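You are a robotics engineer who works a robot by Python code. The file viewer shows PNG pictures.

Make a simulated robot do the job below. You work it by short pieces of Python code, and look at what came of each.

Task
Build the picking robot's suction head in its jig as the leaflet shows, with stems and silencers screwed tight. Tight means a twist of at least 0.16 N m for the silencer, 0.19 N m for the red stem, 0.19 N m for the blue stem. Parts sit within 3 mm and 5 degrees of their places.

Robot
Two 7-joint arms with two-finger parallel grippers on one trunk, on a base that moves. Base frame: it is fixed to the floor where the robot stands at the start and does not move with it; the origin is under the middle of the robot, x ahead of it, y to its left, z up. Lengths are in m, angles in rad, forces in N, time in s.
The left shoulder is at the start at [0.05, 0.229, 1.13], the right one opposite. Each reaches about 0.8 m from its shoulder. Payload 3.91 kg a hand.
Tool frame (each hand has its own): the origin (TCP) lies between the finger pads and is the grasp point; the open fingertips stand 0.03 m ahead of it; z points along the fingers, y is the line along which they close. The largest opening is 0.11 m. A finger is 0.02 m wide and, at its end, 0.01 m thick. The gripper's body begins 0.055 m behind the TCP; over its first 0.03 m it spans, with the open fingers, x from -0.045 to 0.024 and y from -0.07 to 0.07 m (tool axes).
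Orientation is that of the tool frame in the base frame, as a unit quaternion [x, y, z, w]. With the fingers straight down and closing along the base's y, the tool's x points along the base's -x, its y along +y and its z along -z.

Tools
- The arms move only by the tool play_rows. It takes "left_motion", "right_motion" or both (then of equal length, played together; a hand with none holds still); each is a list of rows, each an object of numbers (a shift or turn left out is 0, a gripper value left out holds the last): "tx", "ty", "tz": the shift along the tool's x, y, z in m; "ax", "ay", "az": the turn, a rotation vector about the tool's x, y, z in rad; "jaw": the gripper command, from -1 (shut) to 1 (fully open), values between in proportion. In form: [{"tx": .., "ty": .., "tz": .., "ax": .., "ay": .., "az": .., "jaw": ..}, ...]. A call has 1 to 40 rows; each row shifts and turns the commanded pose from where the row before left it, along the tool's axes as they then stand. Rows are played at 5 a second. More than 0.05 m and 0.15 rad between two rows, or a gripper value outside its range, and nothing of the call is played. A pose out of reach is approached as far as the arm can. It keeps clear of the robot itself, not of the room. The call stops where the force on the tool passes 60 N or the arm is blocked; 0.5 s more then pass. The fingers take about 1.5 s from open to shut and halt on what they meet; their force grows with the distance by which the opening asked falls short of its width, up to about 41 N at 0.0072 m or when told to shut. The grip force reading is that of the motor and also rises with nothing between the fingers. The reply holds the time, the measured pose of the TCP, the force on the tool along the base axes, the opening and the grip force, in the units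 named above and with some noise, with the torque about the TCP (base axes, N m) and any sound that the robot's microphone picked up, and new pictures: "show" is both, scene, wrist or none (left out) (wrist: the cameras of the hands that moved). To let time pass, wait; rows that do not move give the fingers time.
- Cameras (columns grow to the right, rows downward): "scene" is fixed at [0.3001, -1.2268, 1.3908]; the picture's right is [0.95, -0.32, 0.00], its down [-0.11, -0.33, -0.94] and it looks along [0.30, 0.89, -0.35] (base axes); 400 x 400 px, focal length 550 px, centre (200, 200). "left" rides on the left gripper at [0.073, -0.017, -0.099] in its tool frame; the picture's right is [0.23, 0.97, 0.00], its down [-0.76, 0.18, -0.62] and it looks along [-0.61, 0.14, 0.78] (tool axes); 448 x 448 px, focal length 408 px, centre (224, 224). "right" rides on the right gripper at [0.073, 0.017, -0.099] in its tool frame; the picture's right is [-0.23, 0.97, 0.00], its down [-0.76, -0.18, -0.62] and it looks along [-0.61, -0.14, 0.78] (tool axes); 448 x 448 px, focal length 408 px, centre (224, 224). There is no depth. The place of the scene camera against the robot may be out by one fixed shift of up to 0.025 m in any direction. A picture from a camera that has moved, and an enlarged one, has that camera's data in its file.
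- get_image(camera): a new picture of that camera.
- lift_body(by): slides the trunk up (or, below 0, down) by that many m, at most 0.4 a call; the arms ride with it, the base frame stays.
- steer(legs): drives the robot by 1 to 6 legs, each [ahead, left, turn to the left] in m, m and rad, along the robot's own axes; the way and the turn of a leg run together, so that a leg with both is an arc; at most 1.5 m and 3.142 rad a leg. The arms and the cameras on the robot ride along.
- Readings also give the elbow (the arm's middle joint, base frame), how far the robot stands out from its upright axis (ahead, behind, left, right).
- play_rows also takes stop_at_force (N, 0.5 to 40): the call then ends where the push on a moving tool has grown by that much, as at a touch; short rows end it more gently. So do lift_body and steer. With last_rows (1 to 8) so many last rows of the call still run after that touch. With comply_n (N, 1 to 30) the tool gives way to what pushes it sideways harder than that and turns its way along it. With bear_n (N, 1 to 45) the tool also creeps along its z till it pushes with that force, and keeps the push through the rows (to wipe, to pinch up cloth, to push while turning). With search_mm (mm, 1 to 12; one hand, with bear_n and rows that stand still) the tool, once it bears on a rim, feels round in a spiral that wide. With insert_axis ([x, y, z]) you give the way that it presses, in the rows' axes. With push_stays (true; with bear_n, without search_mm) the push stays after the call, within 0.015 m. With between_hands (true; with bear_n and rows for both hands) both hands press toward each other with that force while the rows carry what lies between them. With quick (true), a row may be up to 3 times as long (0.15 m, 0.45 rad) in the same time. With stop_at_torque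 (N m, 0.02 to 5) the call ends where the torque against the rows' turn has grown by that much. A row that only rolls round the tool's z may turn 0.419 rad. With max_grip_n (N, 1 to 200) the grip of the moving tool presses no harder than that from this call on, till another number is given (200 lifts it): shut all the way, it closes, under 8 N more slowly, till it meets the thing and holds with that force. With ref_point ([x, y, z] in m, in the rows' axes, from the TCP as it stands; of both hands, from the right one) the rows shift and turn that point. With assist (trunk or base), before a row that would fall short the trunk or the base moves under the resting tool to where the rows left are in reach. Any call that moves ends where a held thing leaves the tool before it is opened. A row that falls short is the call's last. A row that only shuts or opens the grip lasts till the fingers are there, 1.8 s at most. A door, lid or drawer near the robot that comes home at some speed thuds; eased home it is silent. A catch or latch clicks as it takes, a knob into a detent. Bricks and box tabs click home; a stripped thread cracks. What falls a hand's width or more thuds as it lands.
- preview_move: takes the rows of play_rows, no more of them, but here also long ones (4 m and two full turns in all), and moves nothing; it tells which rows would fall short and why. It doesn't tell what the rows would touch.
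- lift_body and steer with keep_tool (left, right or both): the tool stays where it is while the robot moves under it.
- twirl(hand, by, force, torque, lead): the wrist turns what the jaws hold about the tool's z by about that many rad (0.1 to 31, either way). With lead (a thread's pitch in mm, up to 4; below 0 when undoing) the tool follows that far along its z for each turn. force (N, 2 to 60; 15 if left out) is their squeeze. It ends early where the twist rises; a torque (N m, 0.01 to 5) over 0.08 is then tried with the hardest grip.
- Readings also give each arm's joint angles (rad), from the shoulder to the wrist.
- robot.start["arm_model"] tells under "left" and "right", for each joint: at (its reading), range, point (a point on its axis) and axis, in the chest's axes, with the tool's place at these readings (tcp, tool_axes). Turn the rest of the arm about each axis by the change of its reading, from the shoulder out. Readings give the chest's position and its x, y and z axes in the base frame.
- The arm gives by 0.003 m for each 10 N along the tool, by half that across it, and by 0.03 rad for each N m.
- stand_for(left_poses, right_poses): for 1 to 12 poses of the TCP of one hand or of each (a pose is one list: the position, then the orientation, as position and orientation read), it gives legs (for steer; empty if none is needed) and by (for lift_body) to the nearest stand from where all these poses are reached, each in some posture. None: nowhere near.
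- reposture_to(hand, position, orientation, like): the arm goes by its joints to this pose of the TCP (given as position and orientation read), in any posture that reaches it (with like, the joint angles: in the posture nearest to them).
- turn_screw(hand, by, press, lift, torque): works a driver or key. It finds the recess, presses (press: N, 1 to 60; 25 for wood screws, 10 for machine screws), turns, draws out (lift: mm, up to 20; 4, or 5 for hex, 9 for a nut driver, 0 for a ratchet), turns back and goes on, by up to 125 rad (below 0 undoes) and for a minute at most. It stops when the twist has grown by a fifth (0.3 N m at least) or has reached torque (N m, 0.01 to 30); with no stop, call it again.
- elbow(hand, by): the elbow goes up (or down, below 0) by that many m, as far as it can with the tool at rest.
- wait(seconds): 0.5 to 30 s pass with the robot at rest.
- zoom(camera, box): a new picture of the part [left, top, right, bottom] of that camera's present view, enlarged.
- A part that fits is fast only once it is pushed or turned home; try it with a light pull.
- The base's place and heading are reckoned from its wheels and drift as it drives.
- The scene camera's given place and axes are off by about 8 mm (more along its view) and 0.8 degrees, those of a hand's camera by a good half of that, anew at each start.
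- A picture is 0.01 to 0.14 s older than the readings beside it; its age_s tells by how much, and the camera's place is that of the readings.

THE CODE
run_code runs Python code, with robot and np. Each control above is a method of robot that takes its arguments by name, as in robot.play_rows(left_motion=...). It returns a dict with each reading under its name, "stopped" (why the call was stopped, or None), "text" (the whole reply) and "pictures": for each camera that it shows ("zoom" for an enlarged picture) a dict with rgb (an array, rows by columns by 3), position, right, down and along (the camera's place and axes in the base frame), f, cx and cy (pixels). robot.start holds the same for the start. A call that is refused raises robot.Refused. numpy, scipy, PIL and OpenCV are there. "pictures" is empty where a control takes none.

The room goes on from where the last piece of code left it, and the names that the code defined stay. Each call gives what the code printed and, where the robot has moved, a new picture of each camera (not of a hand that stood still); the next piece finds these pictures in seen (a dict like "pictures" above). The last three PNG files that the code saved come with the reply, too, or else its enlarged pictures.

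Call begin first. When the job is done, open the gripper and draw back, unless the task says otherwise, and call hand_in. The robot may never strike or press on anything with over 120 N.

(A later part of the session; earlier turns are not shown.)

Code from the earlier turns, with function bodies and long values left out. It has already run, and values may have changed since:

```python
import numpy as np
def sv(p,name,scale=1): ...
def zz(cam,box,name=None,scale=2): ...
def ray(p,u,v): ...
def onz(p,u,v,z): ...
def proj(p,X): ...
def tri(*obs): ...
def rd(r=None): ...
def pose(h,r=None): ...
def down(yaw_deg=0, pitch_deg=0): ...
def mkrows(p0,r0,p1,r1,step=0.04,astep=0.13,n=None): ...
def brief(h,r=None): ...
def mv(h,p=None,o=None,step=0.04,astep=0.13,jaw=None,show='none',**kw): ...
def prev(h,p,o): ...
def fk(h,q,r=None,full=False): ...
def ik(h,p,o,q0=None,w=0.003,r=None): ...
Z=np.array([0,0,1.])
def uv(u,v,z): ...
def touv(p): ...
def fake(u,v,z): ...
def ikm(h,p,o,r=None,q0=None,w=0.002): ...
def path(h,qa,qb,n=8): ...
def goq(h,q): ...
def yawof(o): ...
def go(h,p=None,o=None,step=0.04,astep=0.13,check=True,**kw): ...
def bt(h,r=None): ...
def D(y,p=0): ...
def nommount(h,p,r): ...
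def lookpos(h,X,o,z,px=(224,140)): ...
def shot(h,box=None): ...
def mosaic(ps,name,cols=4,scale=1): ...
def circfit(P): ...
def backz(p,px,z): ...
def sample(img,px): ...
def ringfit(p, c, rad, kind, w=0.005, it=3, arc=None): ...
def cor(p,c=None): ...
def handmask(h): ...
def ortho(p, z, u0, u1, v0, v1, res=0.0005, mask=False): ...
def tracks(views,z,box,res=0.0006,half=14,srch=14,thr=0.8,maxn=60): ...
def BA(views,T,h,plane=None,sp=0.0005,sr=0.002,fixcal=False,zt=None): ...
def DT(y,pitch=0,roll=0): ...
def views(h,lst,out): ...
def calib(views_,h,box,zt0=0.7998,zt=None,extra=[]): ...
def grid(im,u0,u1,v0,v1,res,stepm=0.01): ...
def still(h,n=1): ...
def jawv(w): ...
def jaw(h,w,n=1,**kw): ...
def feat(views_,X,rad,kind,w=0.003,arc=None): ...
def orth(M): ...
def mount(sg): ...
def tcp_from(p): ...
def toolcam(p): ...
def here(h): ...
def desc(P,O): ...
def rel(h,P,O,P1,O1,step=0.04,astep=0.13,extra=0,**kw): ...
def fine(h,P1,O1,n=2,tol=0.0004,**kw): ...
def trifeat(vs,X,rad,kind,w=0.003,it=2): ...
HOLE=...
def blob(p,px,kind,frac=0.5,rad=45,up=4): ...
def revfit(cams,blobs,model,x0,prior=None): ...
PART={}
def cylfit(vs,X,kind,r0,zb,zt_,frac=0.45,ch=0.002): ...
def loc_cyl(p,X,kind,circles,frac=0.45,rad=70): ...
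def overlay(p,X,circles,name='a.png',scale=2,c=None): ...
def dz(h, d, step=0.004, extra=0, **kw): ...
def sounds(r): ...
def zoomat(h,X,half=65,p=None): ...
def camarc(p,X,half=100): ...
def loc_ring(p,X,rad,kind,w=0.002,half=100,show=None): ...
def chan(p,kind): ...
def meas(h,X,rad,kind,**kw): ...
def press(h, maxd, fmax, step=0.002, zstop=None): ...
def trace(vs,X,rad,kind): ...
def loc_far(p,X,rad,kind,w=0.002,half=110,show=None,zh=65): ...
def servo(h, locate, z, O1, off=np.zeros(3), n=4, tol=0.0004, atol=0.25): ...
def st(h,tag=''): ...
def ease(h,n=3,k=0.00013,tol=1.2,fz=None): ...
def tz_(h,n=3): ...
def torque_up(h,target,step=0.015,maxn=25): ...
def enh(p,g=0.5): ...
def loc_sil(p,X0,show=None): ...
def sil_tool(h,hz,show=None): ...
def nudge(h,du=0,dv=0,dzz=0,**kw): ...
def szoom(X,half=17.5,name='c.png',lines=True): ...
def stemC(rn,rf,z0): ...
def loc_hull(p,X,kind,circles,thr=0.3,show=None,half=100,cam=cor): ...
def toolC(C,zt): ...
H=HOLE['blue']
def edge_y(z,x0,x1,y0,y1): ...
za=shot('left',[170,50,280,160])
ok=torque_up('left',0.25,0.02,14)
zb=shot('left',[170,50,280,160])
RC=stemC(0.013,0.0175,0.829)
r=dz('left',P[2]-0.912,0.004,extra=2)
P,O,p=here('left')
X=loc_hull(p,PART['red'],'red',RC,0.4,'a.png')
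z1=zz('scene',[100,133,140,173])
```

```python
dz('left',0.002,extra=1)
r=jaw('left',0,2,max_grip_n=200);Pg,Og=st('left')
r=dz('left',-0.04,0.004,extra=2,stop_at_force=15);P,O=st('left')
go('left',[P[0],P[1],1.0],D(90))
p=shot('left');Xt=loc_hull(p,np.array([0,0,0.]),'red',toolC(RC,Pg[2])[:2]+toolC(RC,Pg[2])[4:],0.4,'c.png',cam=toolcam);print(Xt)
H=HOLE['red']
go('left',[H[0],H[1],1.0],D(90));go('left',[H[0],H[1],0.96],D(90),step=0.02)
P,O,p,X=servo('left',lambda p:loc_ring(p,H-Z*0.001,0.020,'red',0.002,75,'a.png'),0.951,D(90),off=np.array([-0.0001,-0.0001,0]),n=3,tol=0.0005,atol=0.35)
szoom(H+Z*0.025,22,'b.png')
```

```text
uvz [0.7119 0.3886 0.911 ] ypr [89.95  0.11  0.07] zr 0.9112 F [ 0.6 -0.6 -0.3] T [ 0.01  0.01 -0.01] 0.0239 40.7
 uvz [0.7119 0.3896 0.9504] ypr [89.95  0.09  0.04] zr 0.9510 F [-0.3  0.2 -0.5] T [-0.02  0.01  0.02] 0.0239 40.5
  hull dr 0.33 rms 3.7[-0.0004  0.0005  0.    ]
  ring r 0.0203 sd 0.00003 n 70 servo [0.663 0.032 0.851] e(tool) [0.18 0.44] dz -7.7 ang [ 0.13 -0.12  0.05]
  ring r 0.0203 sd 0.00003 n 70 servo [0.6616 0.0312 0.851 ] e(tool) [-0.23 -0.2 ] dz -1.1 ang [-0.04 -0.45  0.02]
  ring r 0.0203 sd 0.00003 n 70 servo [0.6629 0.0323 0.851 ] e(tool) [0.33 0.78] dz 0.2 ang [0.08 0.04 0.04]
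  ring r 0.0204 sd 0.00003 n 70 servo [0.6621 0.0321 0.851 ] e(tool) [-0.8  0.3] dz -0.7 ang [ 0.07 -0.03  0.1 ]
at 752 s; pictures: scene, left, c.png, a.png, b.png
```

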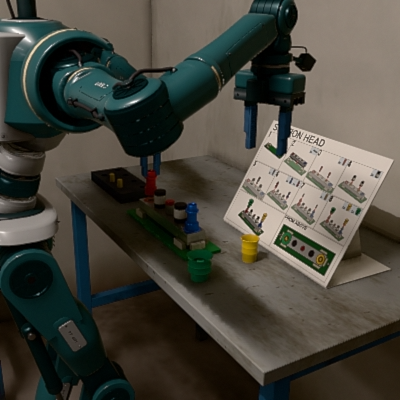

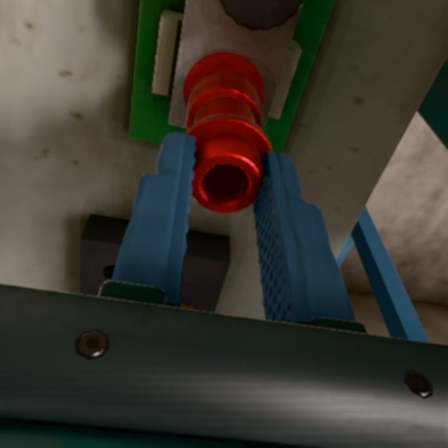

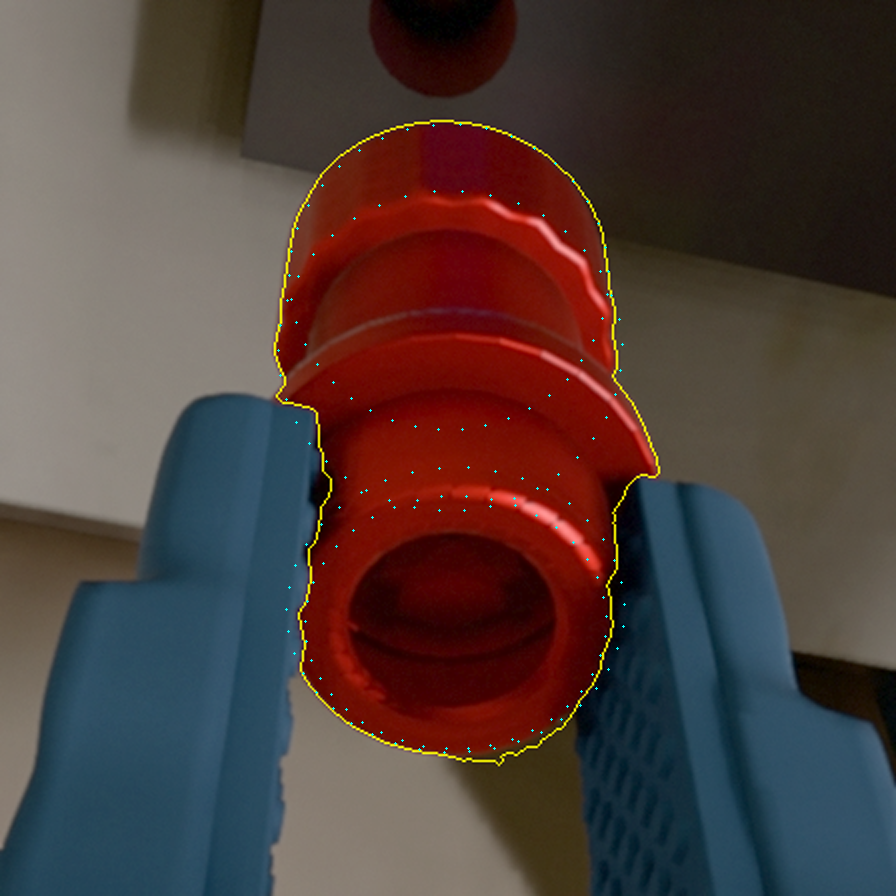

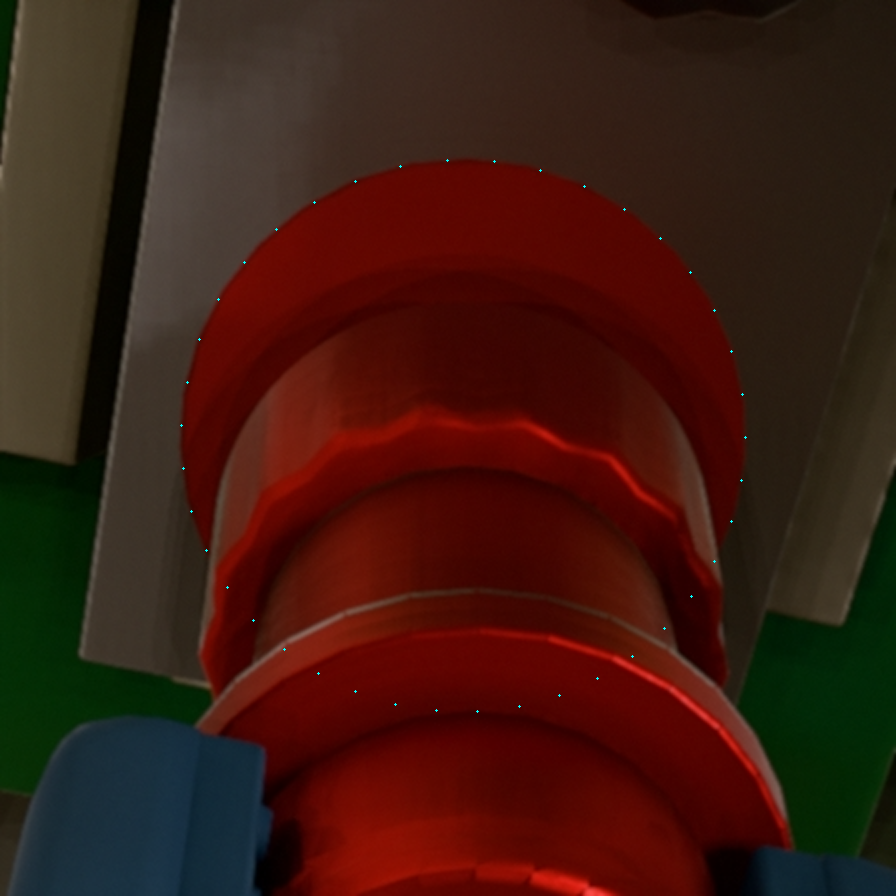

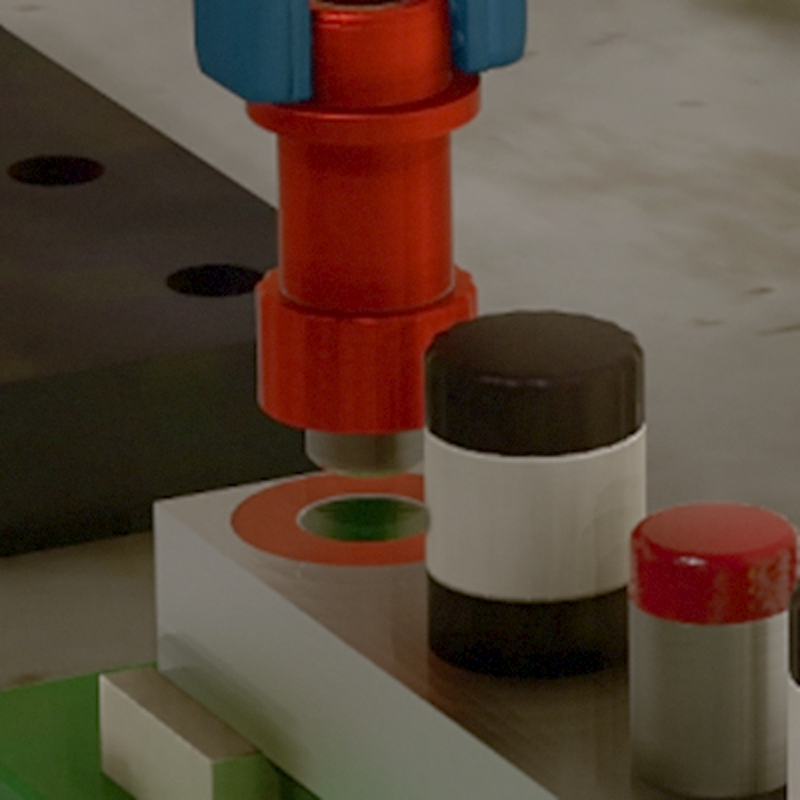

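```python
nudge('left',-0.0002,0.0008,-0.003)
r=dz('left',0.018,0.0015,stop_at_force=3);P,O=st('left')
rd(robot.play_rows(left_motion=[{}]*8,bear_n=4));P,O=st('left')
za=szoom(H+Z*0.025,22,'a.png')
if P[2]<0.9395:
    for i in range(3):
        r=rd(robot.play_rows(left_motion=[{'az':0.2}]*4+[{},{}],bear_n=4,stop_at_torque=0.15));st('left',i)
        if r['stopped']: break
    zb=szoom(H+Z*0.025,22,'b.png')
```

```text
STOPPED: stopped in row 9 (left hand): the force on the tool changed by as much as was asked; the commanded pose now li
 uvz [0.6625 0.0322 0.9377] ypr [89.96  0.1   0.16] zr 0.9370 F [ 0.1 -0.2  0. ] T [-0.    0.05 -0.01] 0.0239 41.4
  > stopped in row 9 (left hand): the force on the tool changed by as much as was asked; the commanded pose now lies on the row's line, as far along as the tool got
 uvz [0.6626 0.0321 0.9377] ypr [89.95  0.06  0.2 ] zr 0.9370 F [-1.   1.1  3.1] T [0.03 0.09 0.01] 0.0239 40.8
0 uvz [0.6618 0.0314 0.9374] ypr [43.86  0.03  0.  ] zr 0.9368 F [ 0.2 -0.2  2.6] T [-0.01 -0.05 -0.01] 0.0239 41.2
1 uvz [0.662  0.0317 0.9375] ypr [358.15   0.09   0.04] zr 0.9366 F [0.4 0.6 3.8] T [0.01 0.05 0.04] 0.0239 41.0
2 uvz [0.6616 0.0307 0.9365] ypr [312.21   0.02   0.21] zr 0.9360 F [0.6 0.8 2.4] T [ 0.04 -0.01  0.05] 0.0239 40.8
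at 761 s; pictures: scene, left, a.png, b.png
```

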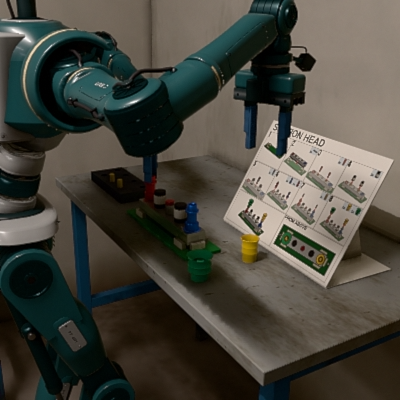

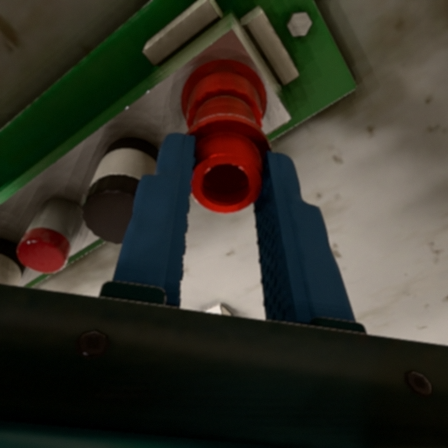

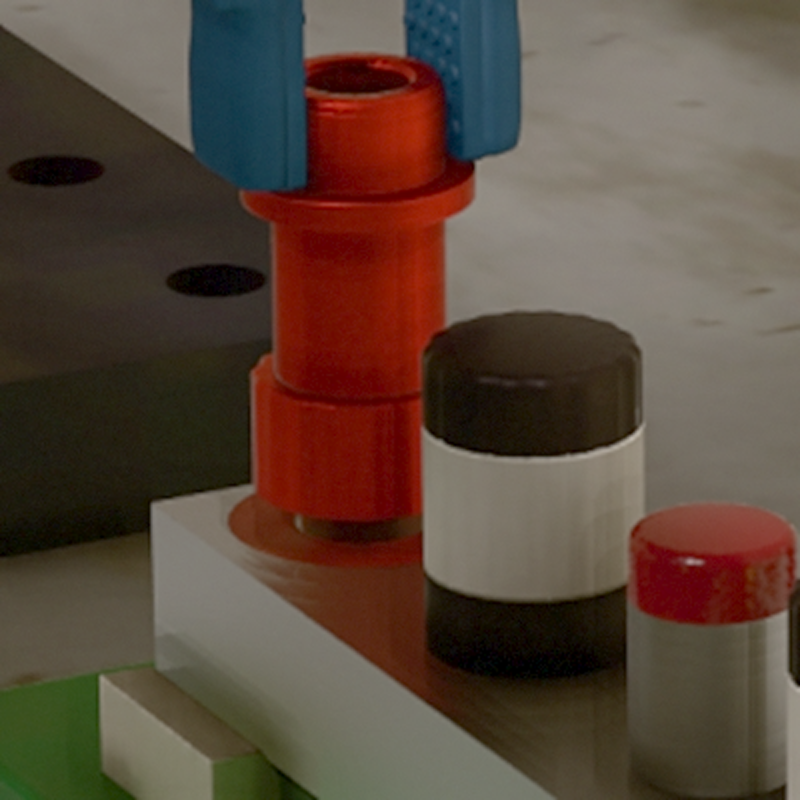

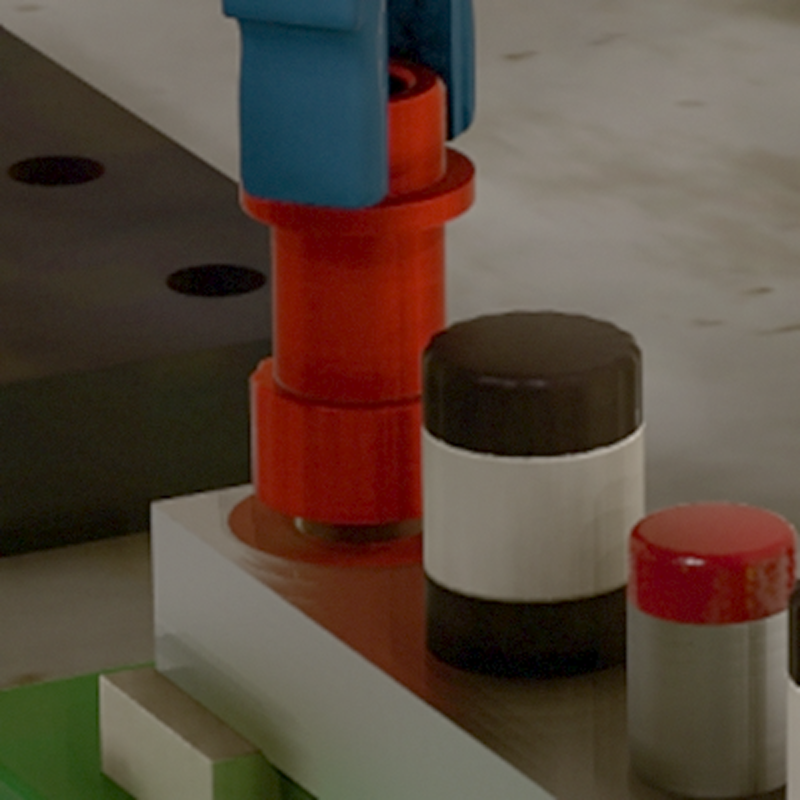

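```python
ease('left',3,fz=-0.5)
jaw('left',0.033,1);dz('left',-0.001,extra=1);st('left')
r=rd(robot.twirl(hand='left',by=24,force=15,torque=0.25,lead=1.4));st('left');print(touv(r['left_elbow']),r['left_joint angles'])
szoom(H+Z*0.025,22,'b.png')
```

```text
ease F [-1.   0.8  1.8]
  ease F [ 0.5 -1.1  3.1]
  ease F [ 2.2 -1.7 -0.5]
 uvz [0.6608 0.0311 0.9385] ypr [312.41   0.01   0.04] zr 0.9374 F [-0.1 -1.   0.5] T [ 0.03 -0.01 -0.02] 0.0331 0.1
 uvz [0.6614 0.0331 0.933 ] ypr [301.72  -0.7   -0.16] zr 0.9334 F [-0.3 -0.   0.4] T [ 0.01 -0.    0.  ] 0.0383 0.1
  > fingers rolled: 19.024
  > strokes: 7
[0.6255 0.3305 1.1624] [1.34, 0.618, -1.689, 2.112, -1.868, 1.442, -2.641]
at 835 s; pictures: scene, left, b.png
```

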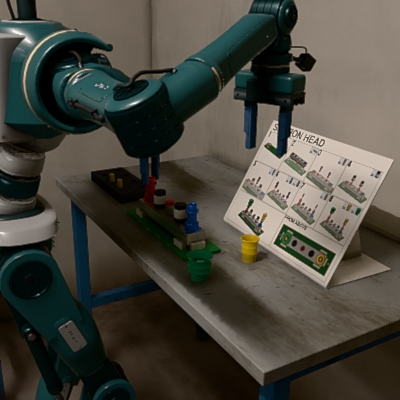

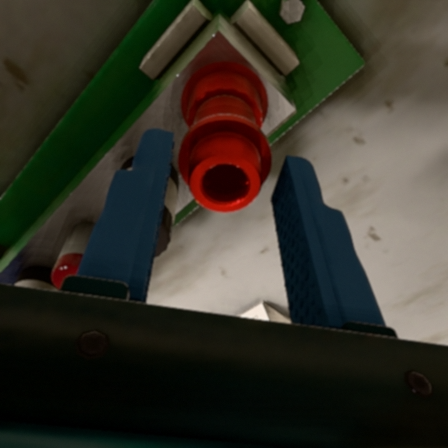

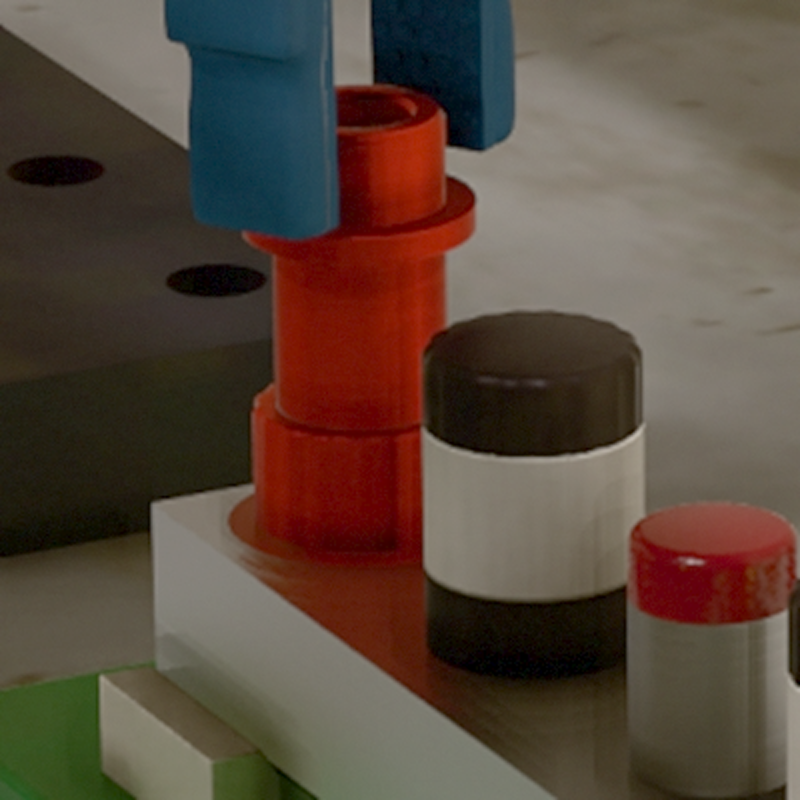

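```python
rd(robot.play_rows(left_motion=[{'az':-0.35}]*7+[{}]))
P,O,p=fine('left',uv(0.6622,0.032,0.9335),D(82),n=1)
jaw('left',0,2,max_grip_n=200);st('left');ease('left',2)
ok=torque_up('left',0.25,0.02,2);print(ok)
```

```text
fine uvz [0.6622 0.0345 0.9332] ypr [82.28 -0.06  0.45]
 uvz [0.6638 0.0342 0.9329] ypr [81.81  0.04  0.25] zr 0.9341 F [ 2.3 -0.5 -0.1] T [-0.02 -0.09  0.05] 0.0242 41.0
  ease F [ 2.  -0.8  0. ]
  ease F [ 2.5 -1.6  0.1]
  start T [-0.012 -0.059  0.023] F [ 0.3 -0.2  0.2]
  cmd 0.020 turned 0.017 Tz 0.013 Txy [-0.  0.] F [-0.6 -0.5 -0.1] 0.0242
  cmd 0.040 turned 0.034 Tz 0.030 Txy [ 0. -0.] F [0.6 0.1 0.1] 0.0242
False
at 846 s; pictures: scene, left
```

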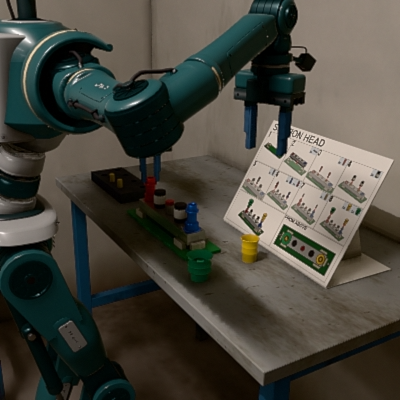

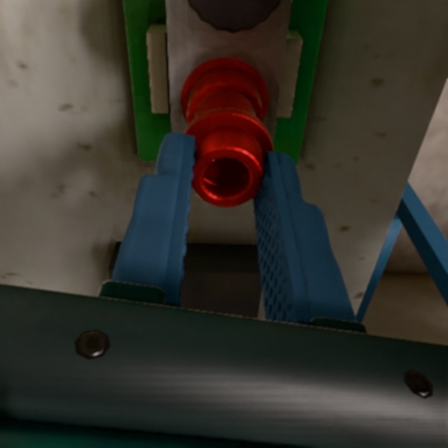

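```python
jaw('left',0.036,1)
RS=stemC(0.013,0.0175,0.852)
def loc_bore(p,X,rad=0.0072,kind='dark',show=None,half=180,w=0.0025):
    return loc_ring(p,X,rad,kind,w,half,show)
for i in range(2):
    P,O,p=here('left');c=loc_far(p,np.array([HOLE['red'][0],HOLE['red'][1],0.9145]),0.013,'red',0.003,70,'a.png');e=O.inv().apply(c-P);print(e)
    if np.linalg.norm(e[:2])<0.0006: break
    rd(robot.play_rows(left_motion=[{'tx':float(e[0]*0.8),'ty':float(e[1]*0.8)},{},{}]))
jaw('left',0,2);st('left');ease('left',2)
def turn_till(h,total,tq=0.1,step=0.05,lead=0.0015):
    n=int(round(total/step));r=rd(robot.play_rows(**{h+'_motion':[{'az':step,'tz':step*lead/(2*np.pi)}]*n},stop_at_torque=tq));st(h);return r
for k in range(3):
    r=turn_till('left',0.75,0.12)
    if r['stopped']: break
```

```text
ring r 0.0122 sd 0.00003 n 70[0.0014 0.0001 0.0193]
  ring r 0.0121 sd 0.00004 n 70[0.0009 0.0005 0.018 ]
 uvz [0.6636 0.0311 0.9344] ypr [79.87  0.09  0.31] zr 0.9335 F [0.1 0.2 1.6] T [ 0.    0.07 -0.01] 0.0243 41.0
  ease F [-1.1  0.6  0.2]
  ease F [ 2.6 -1.5 -0.1]
 uvz [0.6626 0.0303 0.9333] ypr [36.87  0.06  0.32] zr 0.9333 F [ 0.1 -0.6  0.4] T [ 0.02 -0.05  0.  ] 0.0243 41.6
 uvz [0.6612 0.0315 0.9322] ypr [353.95   0.2    0.27] zr 0.9331 F [-0.1 -2.4  0. ] T [-0.06  0.03  0.04] 0.0242 41.1
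 uvz [0.6619 0.031  0.9344] ypr [310.96   0.17   0.24] zr 0.9330 F [ 0.5 -1.3 -3.2] T [-0.04 -0.05  0.04] 0.0242 40.9
at 863 s; pictures: scene, left, a.png
```

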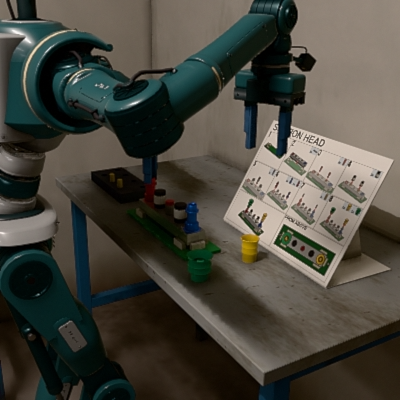

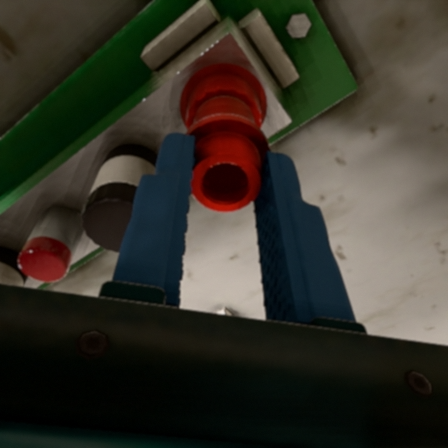

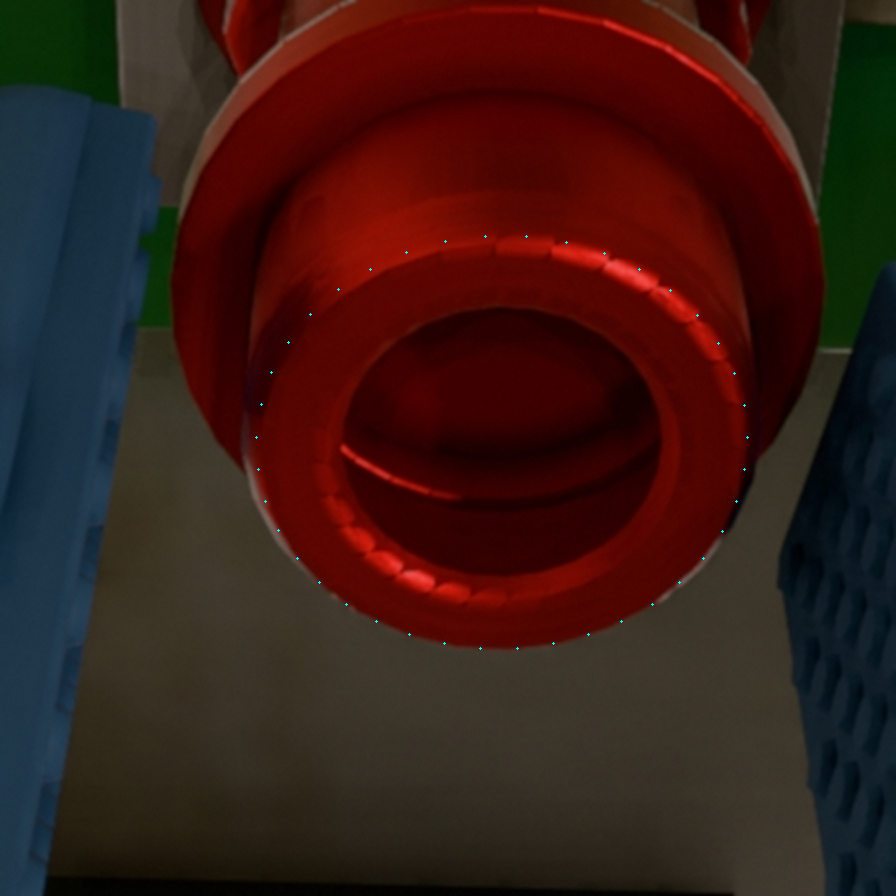

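```python
szoom(H+Z*0.025,22,'a.png')
def stroke(h,wopen,back=2.3,tq=0.12):
    jaw(h,wopen,1);rd(robot.play_rows(**{h+'_motion':[{'az':-back/7}]*7+[{'tz':0.0005},{}]}))
    jaw(h,0,2);ease(h,2,tol=2)
    for k in range(3):
        r=turn_till(h,0.75,tq)
        if r['stopped'] or r[h+'_torque'][2]>0.12: return True
    return False
print(stroke('left',0.034))
szoom(H+Z*0.025,22,'b.png')
```

```text
ease F [-0.4 -0.4 -0.1]
 uvz [0.663  0.0321 0.933 ] ypr [39.97 -0.14  0.08] zr 0.9331 F [ 2.8 -2.6 -0.2] T [0.02 0.08 0.  ] 0.0249 40.8
 uvz [0.6621 0.0323 0.933 ] ypr [21.84 -0.06  0.21] zr 0.9331 F [ 0.1 -0.5 -0.4] T [-0.03  0.03 -0.03] 0.0249 41.2
  > stopped in row 7 (left hand): the torque grew by the amount asked; the commanded pose is now the measured one
True
at 873 s; pictures: scene, left, a.png, b.png
```

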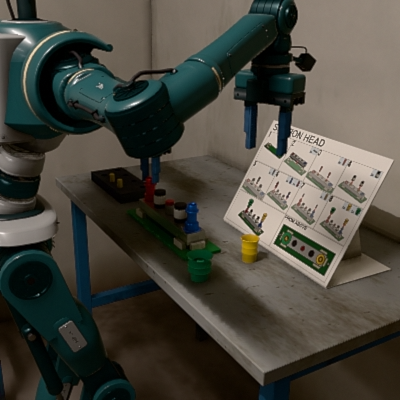

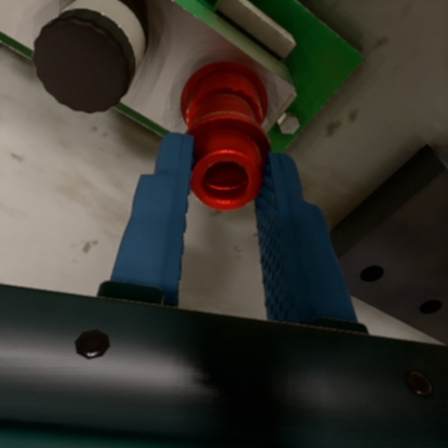

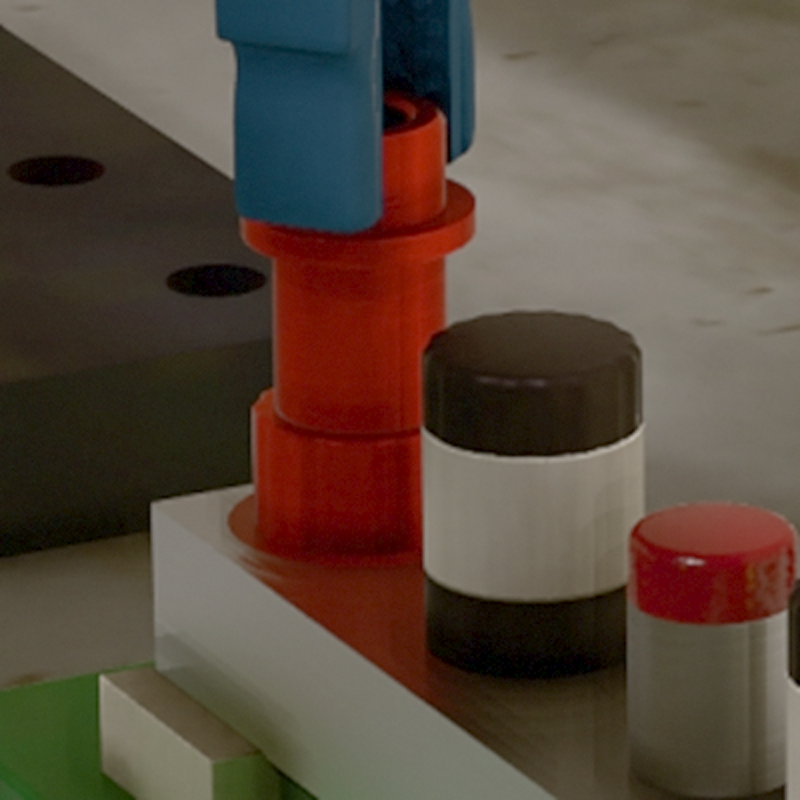

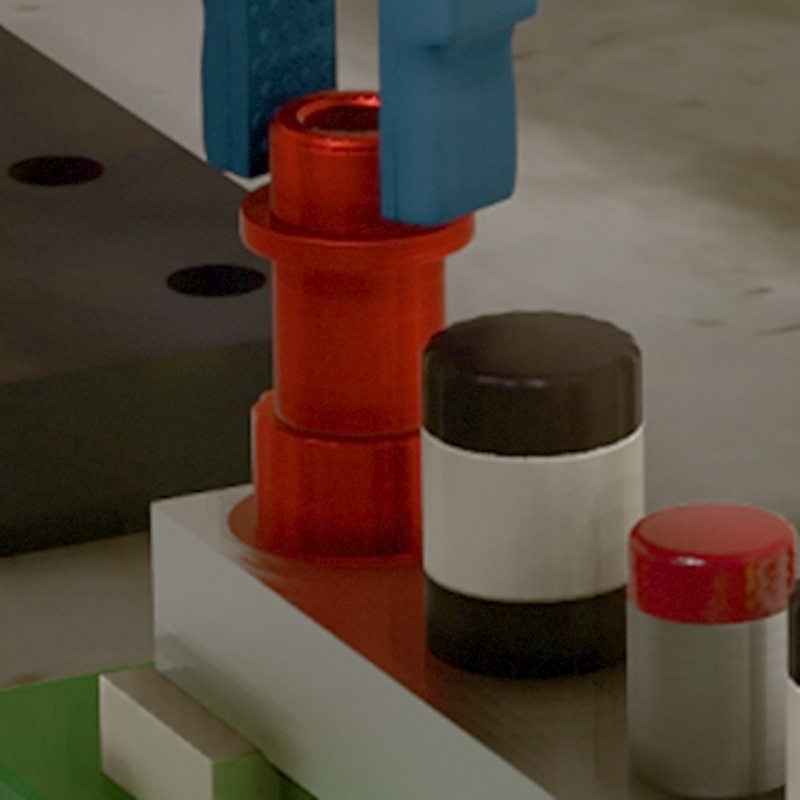

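```python
za=shot('left',[170,50,280,160])
ok=torque_up('left',0.255,0.025,14);print(ok)
zb=shot('left',[170,50,280,160]);sv({'rgb':np.hstack([enh(za,0.7),enh(zb,0.7)])},'a.png',1.7)
```

```text
start T [-0.023  0.002 -0.1  ] F [ 0.5 -0.2  0.3]
  cmd 0.025 turned 0.015 Tz 0.180 Txy [-0.02  0.01] F [-0.3 -0.6  0.4] 0.0249
  cmd 0.050 turned 0.044 Tz 0.180 Txy [-0.   -0.01] F [-0.3 -0.2  0. ] 0.0249
  cmd 0.075 turned 0.065 Tz 0.217 Txy [0.01 0.  ] F [ 0.2 -0.3  0.1] 0.0249
  cmd 0.100 turned 0.091 Tz 0.213 Txy [-0.    0.01] F [-0.3  0.1 -0.5] 0.0249
  cmd 0.125 turned 0.112 Tz 0.237 Txy [0.01 0.  ] F [-0.3  0.3  0.2] 0.0249
  cmd 0.150 turned 0.139 Tz 0.250 Txy [-0.02 -0.  ] F [-0.7  0.2 -0.3] 0.0249
  cmd 0.175 turned 0.167 Tz 0.273 Txy [0.01 0.02] F [-0.7  0.3  0. ] 0.0249
True
at 889 s; pictures: scene, left, a.png
```

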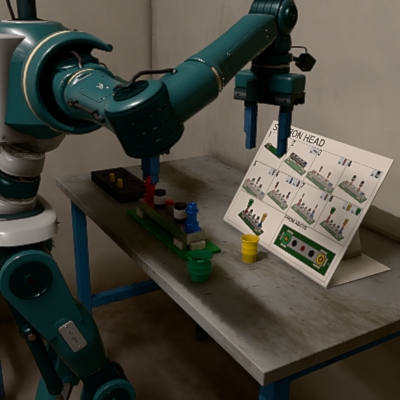

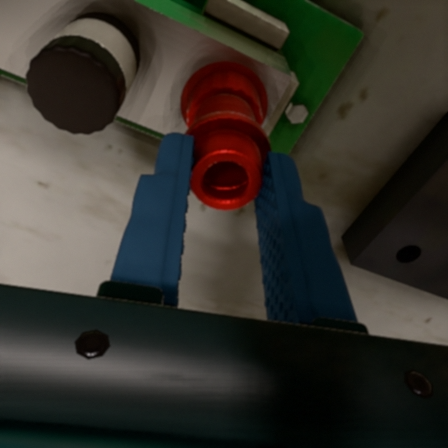

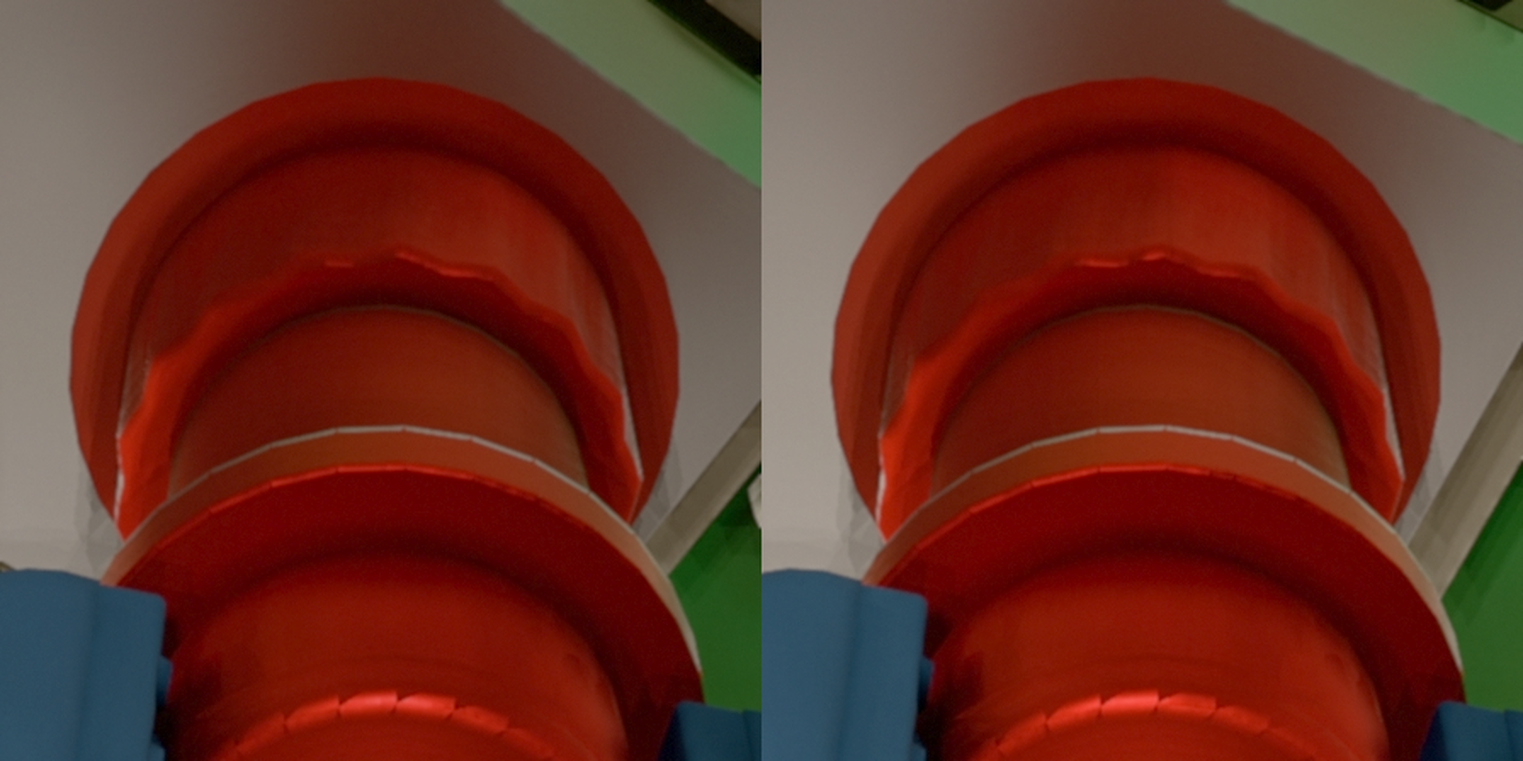

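```python
rd(robot.play_rows(left_motion=[{'az':-0.007},{}]));jaw('left',0.05,1);dz('left',-0.05,0.02)
H=HOLE['b1']
go('left',[H[0],H[1],0.975],D(92),jaw=jawv(0.05));go('left',[H[0],H[1],0.94],D(92))
P,O,p,X=servo('left',lambda p:loc_far(p,np.array([H[0],H[1],0.8965]),0.0157,'dark',0.003,100,'a.png',90),0.94,D(92),n=2,tol=0.0007,atol=0.4)
r=dz('left',P[2]-0.902,0.004,stop_at_force=4);P,O=st('left')
o=sil_tool('left',P[2]-0.852,'b.png')
```

```text
ring r 0.0152 sd 0.00018 n 69 servo [ 0.6635 -0.0257  0.8965] e(tool) [0.09 0.41] dz -0.2 ang [-0.07 -0.21  0.1 ]
 uvz [ 0.6632 -0.0256  0.9024] ypr [91.76 -0.18  0.1 ] zr 0.9034 F [-0.7 -0.4 -0.2] T [0.02 0.03 0.  ] 0.0497 0.1
 band [ 0.2   0.5  40.06] top [1.45 0.33 5.86]
at 897 s; pictures: scene, left, a.png, b.png
```

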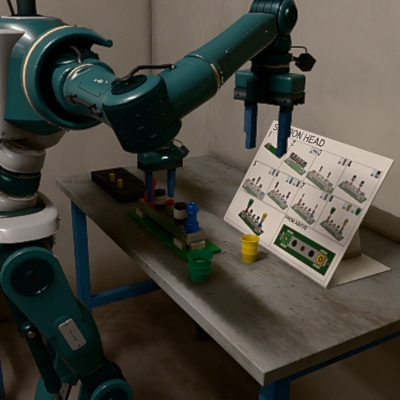

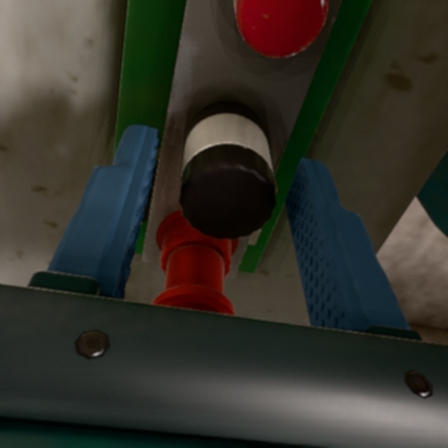

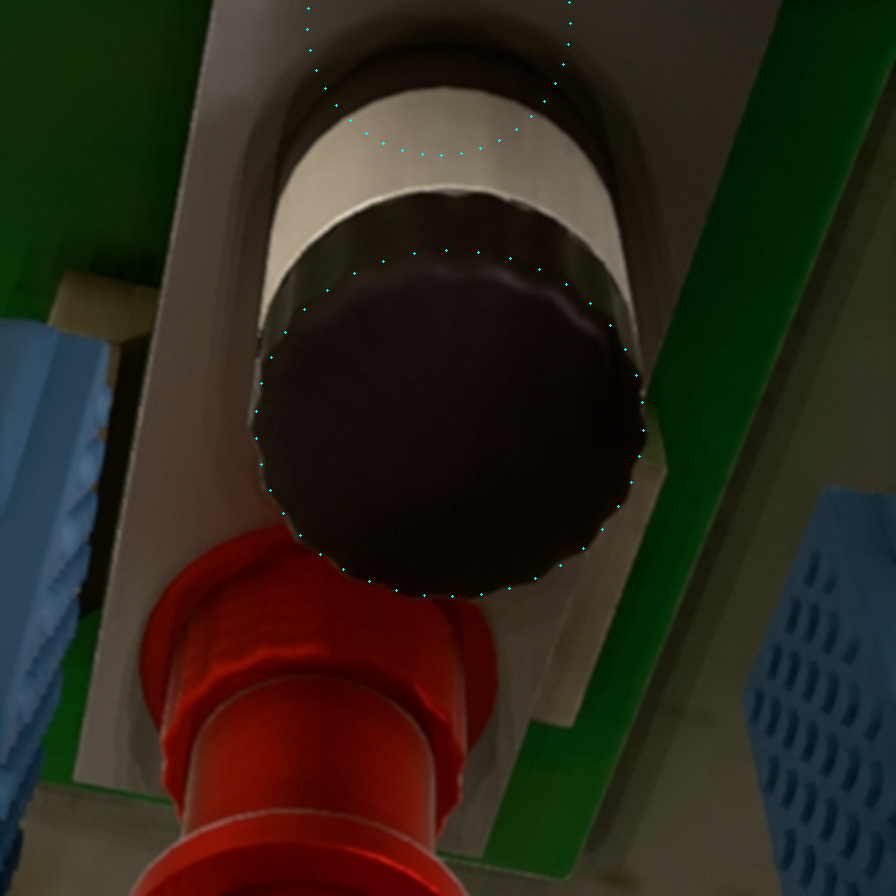

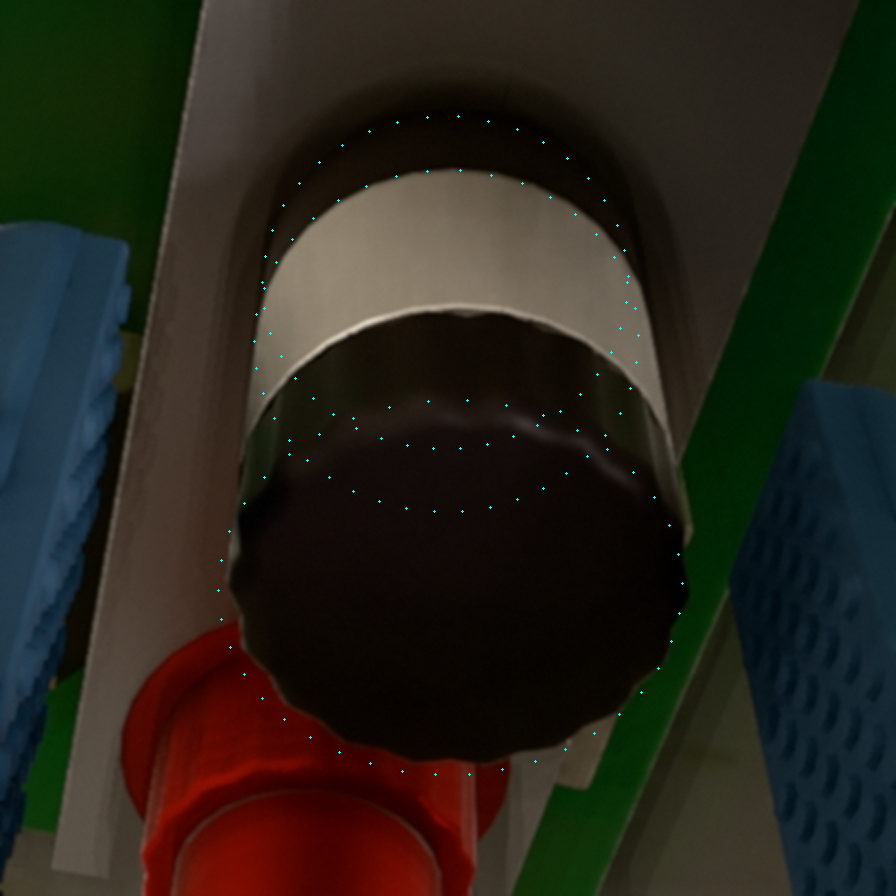

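```python
jaw('left',0,2,max_grip_n=200);ease('left',2)
ok=torque_up('left',0.21,0.02,3);print(ok)
rd(robot.play_rows(left_motion=[{'az':-0.007},{}]));jaw('left',0.05,1);dz('left',-0.09,0.02)
X=PART['f1'];FC=[(0.0068,0.8295),(0.0068,0.852),(0.0058,0.853)]
go('left',[X[0],X[1],0.99],D(90),jaw=jawv(0.032));go('left',[X[0],X[1],0.90],D(90))
P,O,p,X=servo('left',lambda p:loc_hull(p,PART['f1'],'yel',FC,0.42,'a.png',half=55),0.895,D(90),n=3,tol=0.0005,atol=0.35)
```

```text
ease F [-0.9  1.4 -0.2]
  ease F [-0.3  0.8  0. ]
  start T [-0.018  0.011  0.012] F [ 0.1  0.3 -0.4]
  cmd 0.020 turned 0.010 Tz 0.267 Txy [0.01 0.02] F [-0.6 -0.1  0.1] 0.0303
True
  hull dr 1.04 rms 1.9 servo [0.6525 0.2262 0.8527] e(tool) [0.97 0.  ] dz -5.0 ang [-0.37 -0.06 -0.16]
  hull dr 1.04 rms 1.9 servo [0.6531 0.2252 0.8527] e(tool) [ 0.55 -0.86] dz 0.6 ang [ 0.18 -0.27 -0.2 ]
  hull dr 1.05 rms 2.0 servo [0.6525 0.2274 0.8527] e(tool) [-0.93 -0.18] dz 0.1 ang [0.04 0.1  0.09]
  hull dr 1.05 rms 1.9 servo [0.6531 0.2258 0.8527] e(tool) [0.33 0.69] dz -0.3 ang [-0.06  0.18  0.1 ]
at 912 s; pictures: scene, left, a.png
```

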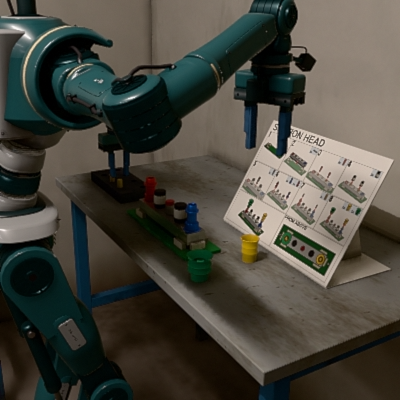

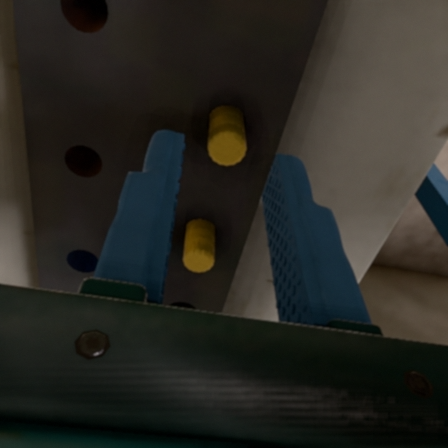

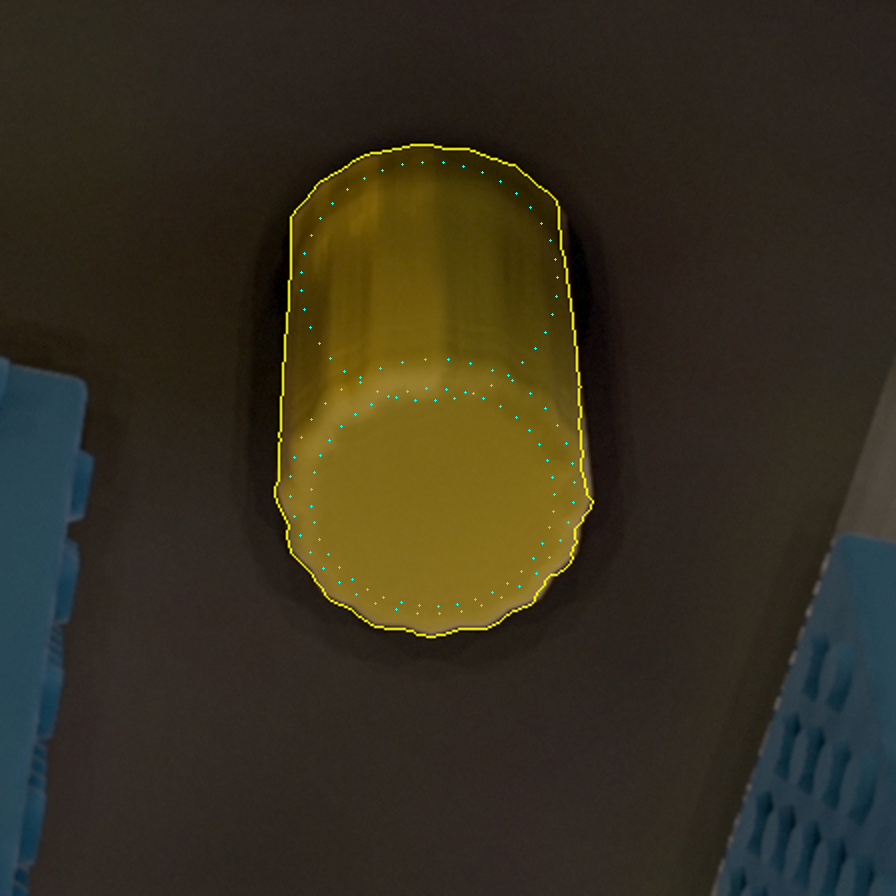

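```python
rd(robot.play_rows(left_motion=[{'tx':0.0002,'ty':0.0005}]))
r=dz('left',P[2]-0.874,0.004,extra=2);P,O=st('left')
r=jaw('left',0,2,max_grip_n=25);Pg,Og=st('left')
r=dz('left',-0.045,0.004,extra=2,stop_at_force=15);P,O=st('left')
FT=[(0.0073,Pg[2]-0.853),(0.0073,Pg[2]-0.853+0.034)]
pz=shot('left',[165,90,285,210]);overlay(pz,[0,0],FT,'a.png',2,toolcam(pz))
z1=zz('scene',[100,153,140,193]);sv({'rgb':enh(z1,0.6)},'b.png',2)
```

```text
uvz [0.6523 0.227  0.8731] ypr [89.84 -0.09 -0.13] zr 0.8726 F [ 0.  -0.4  0.7] T [ 0.02  0.01 -0.02] 0.0315 0.1
 uvz [0.6523 0.227  0.8733] ypr [89.85 -0.08 -0.14] zr 0.8727 F [0.1 0.4 0.2] T [-0.02 -0.01  0.  ] 0.0138 24.0
 uvz [0.6513 0.2264 0.9184] ypr [90.04  0.03 -0.15] zr 0.9198 F [ 0.5 -0.3  0.2] T [-0.01 -0.03 -0.02] 0.0138 23.6
at 918 s; pictures: scene, left, a.png, b.png
```

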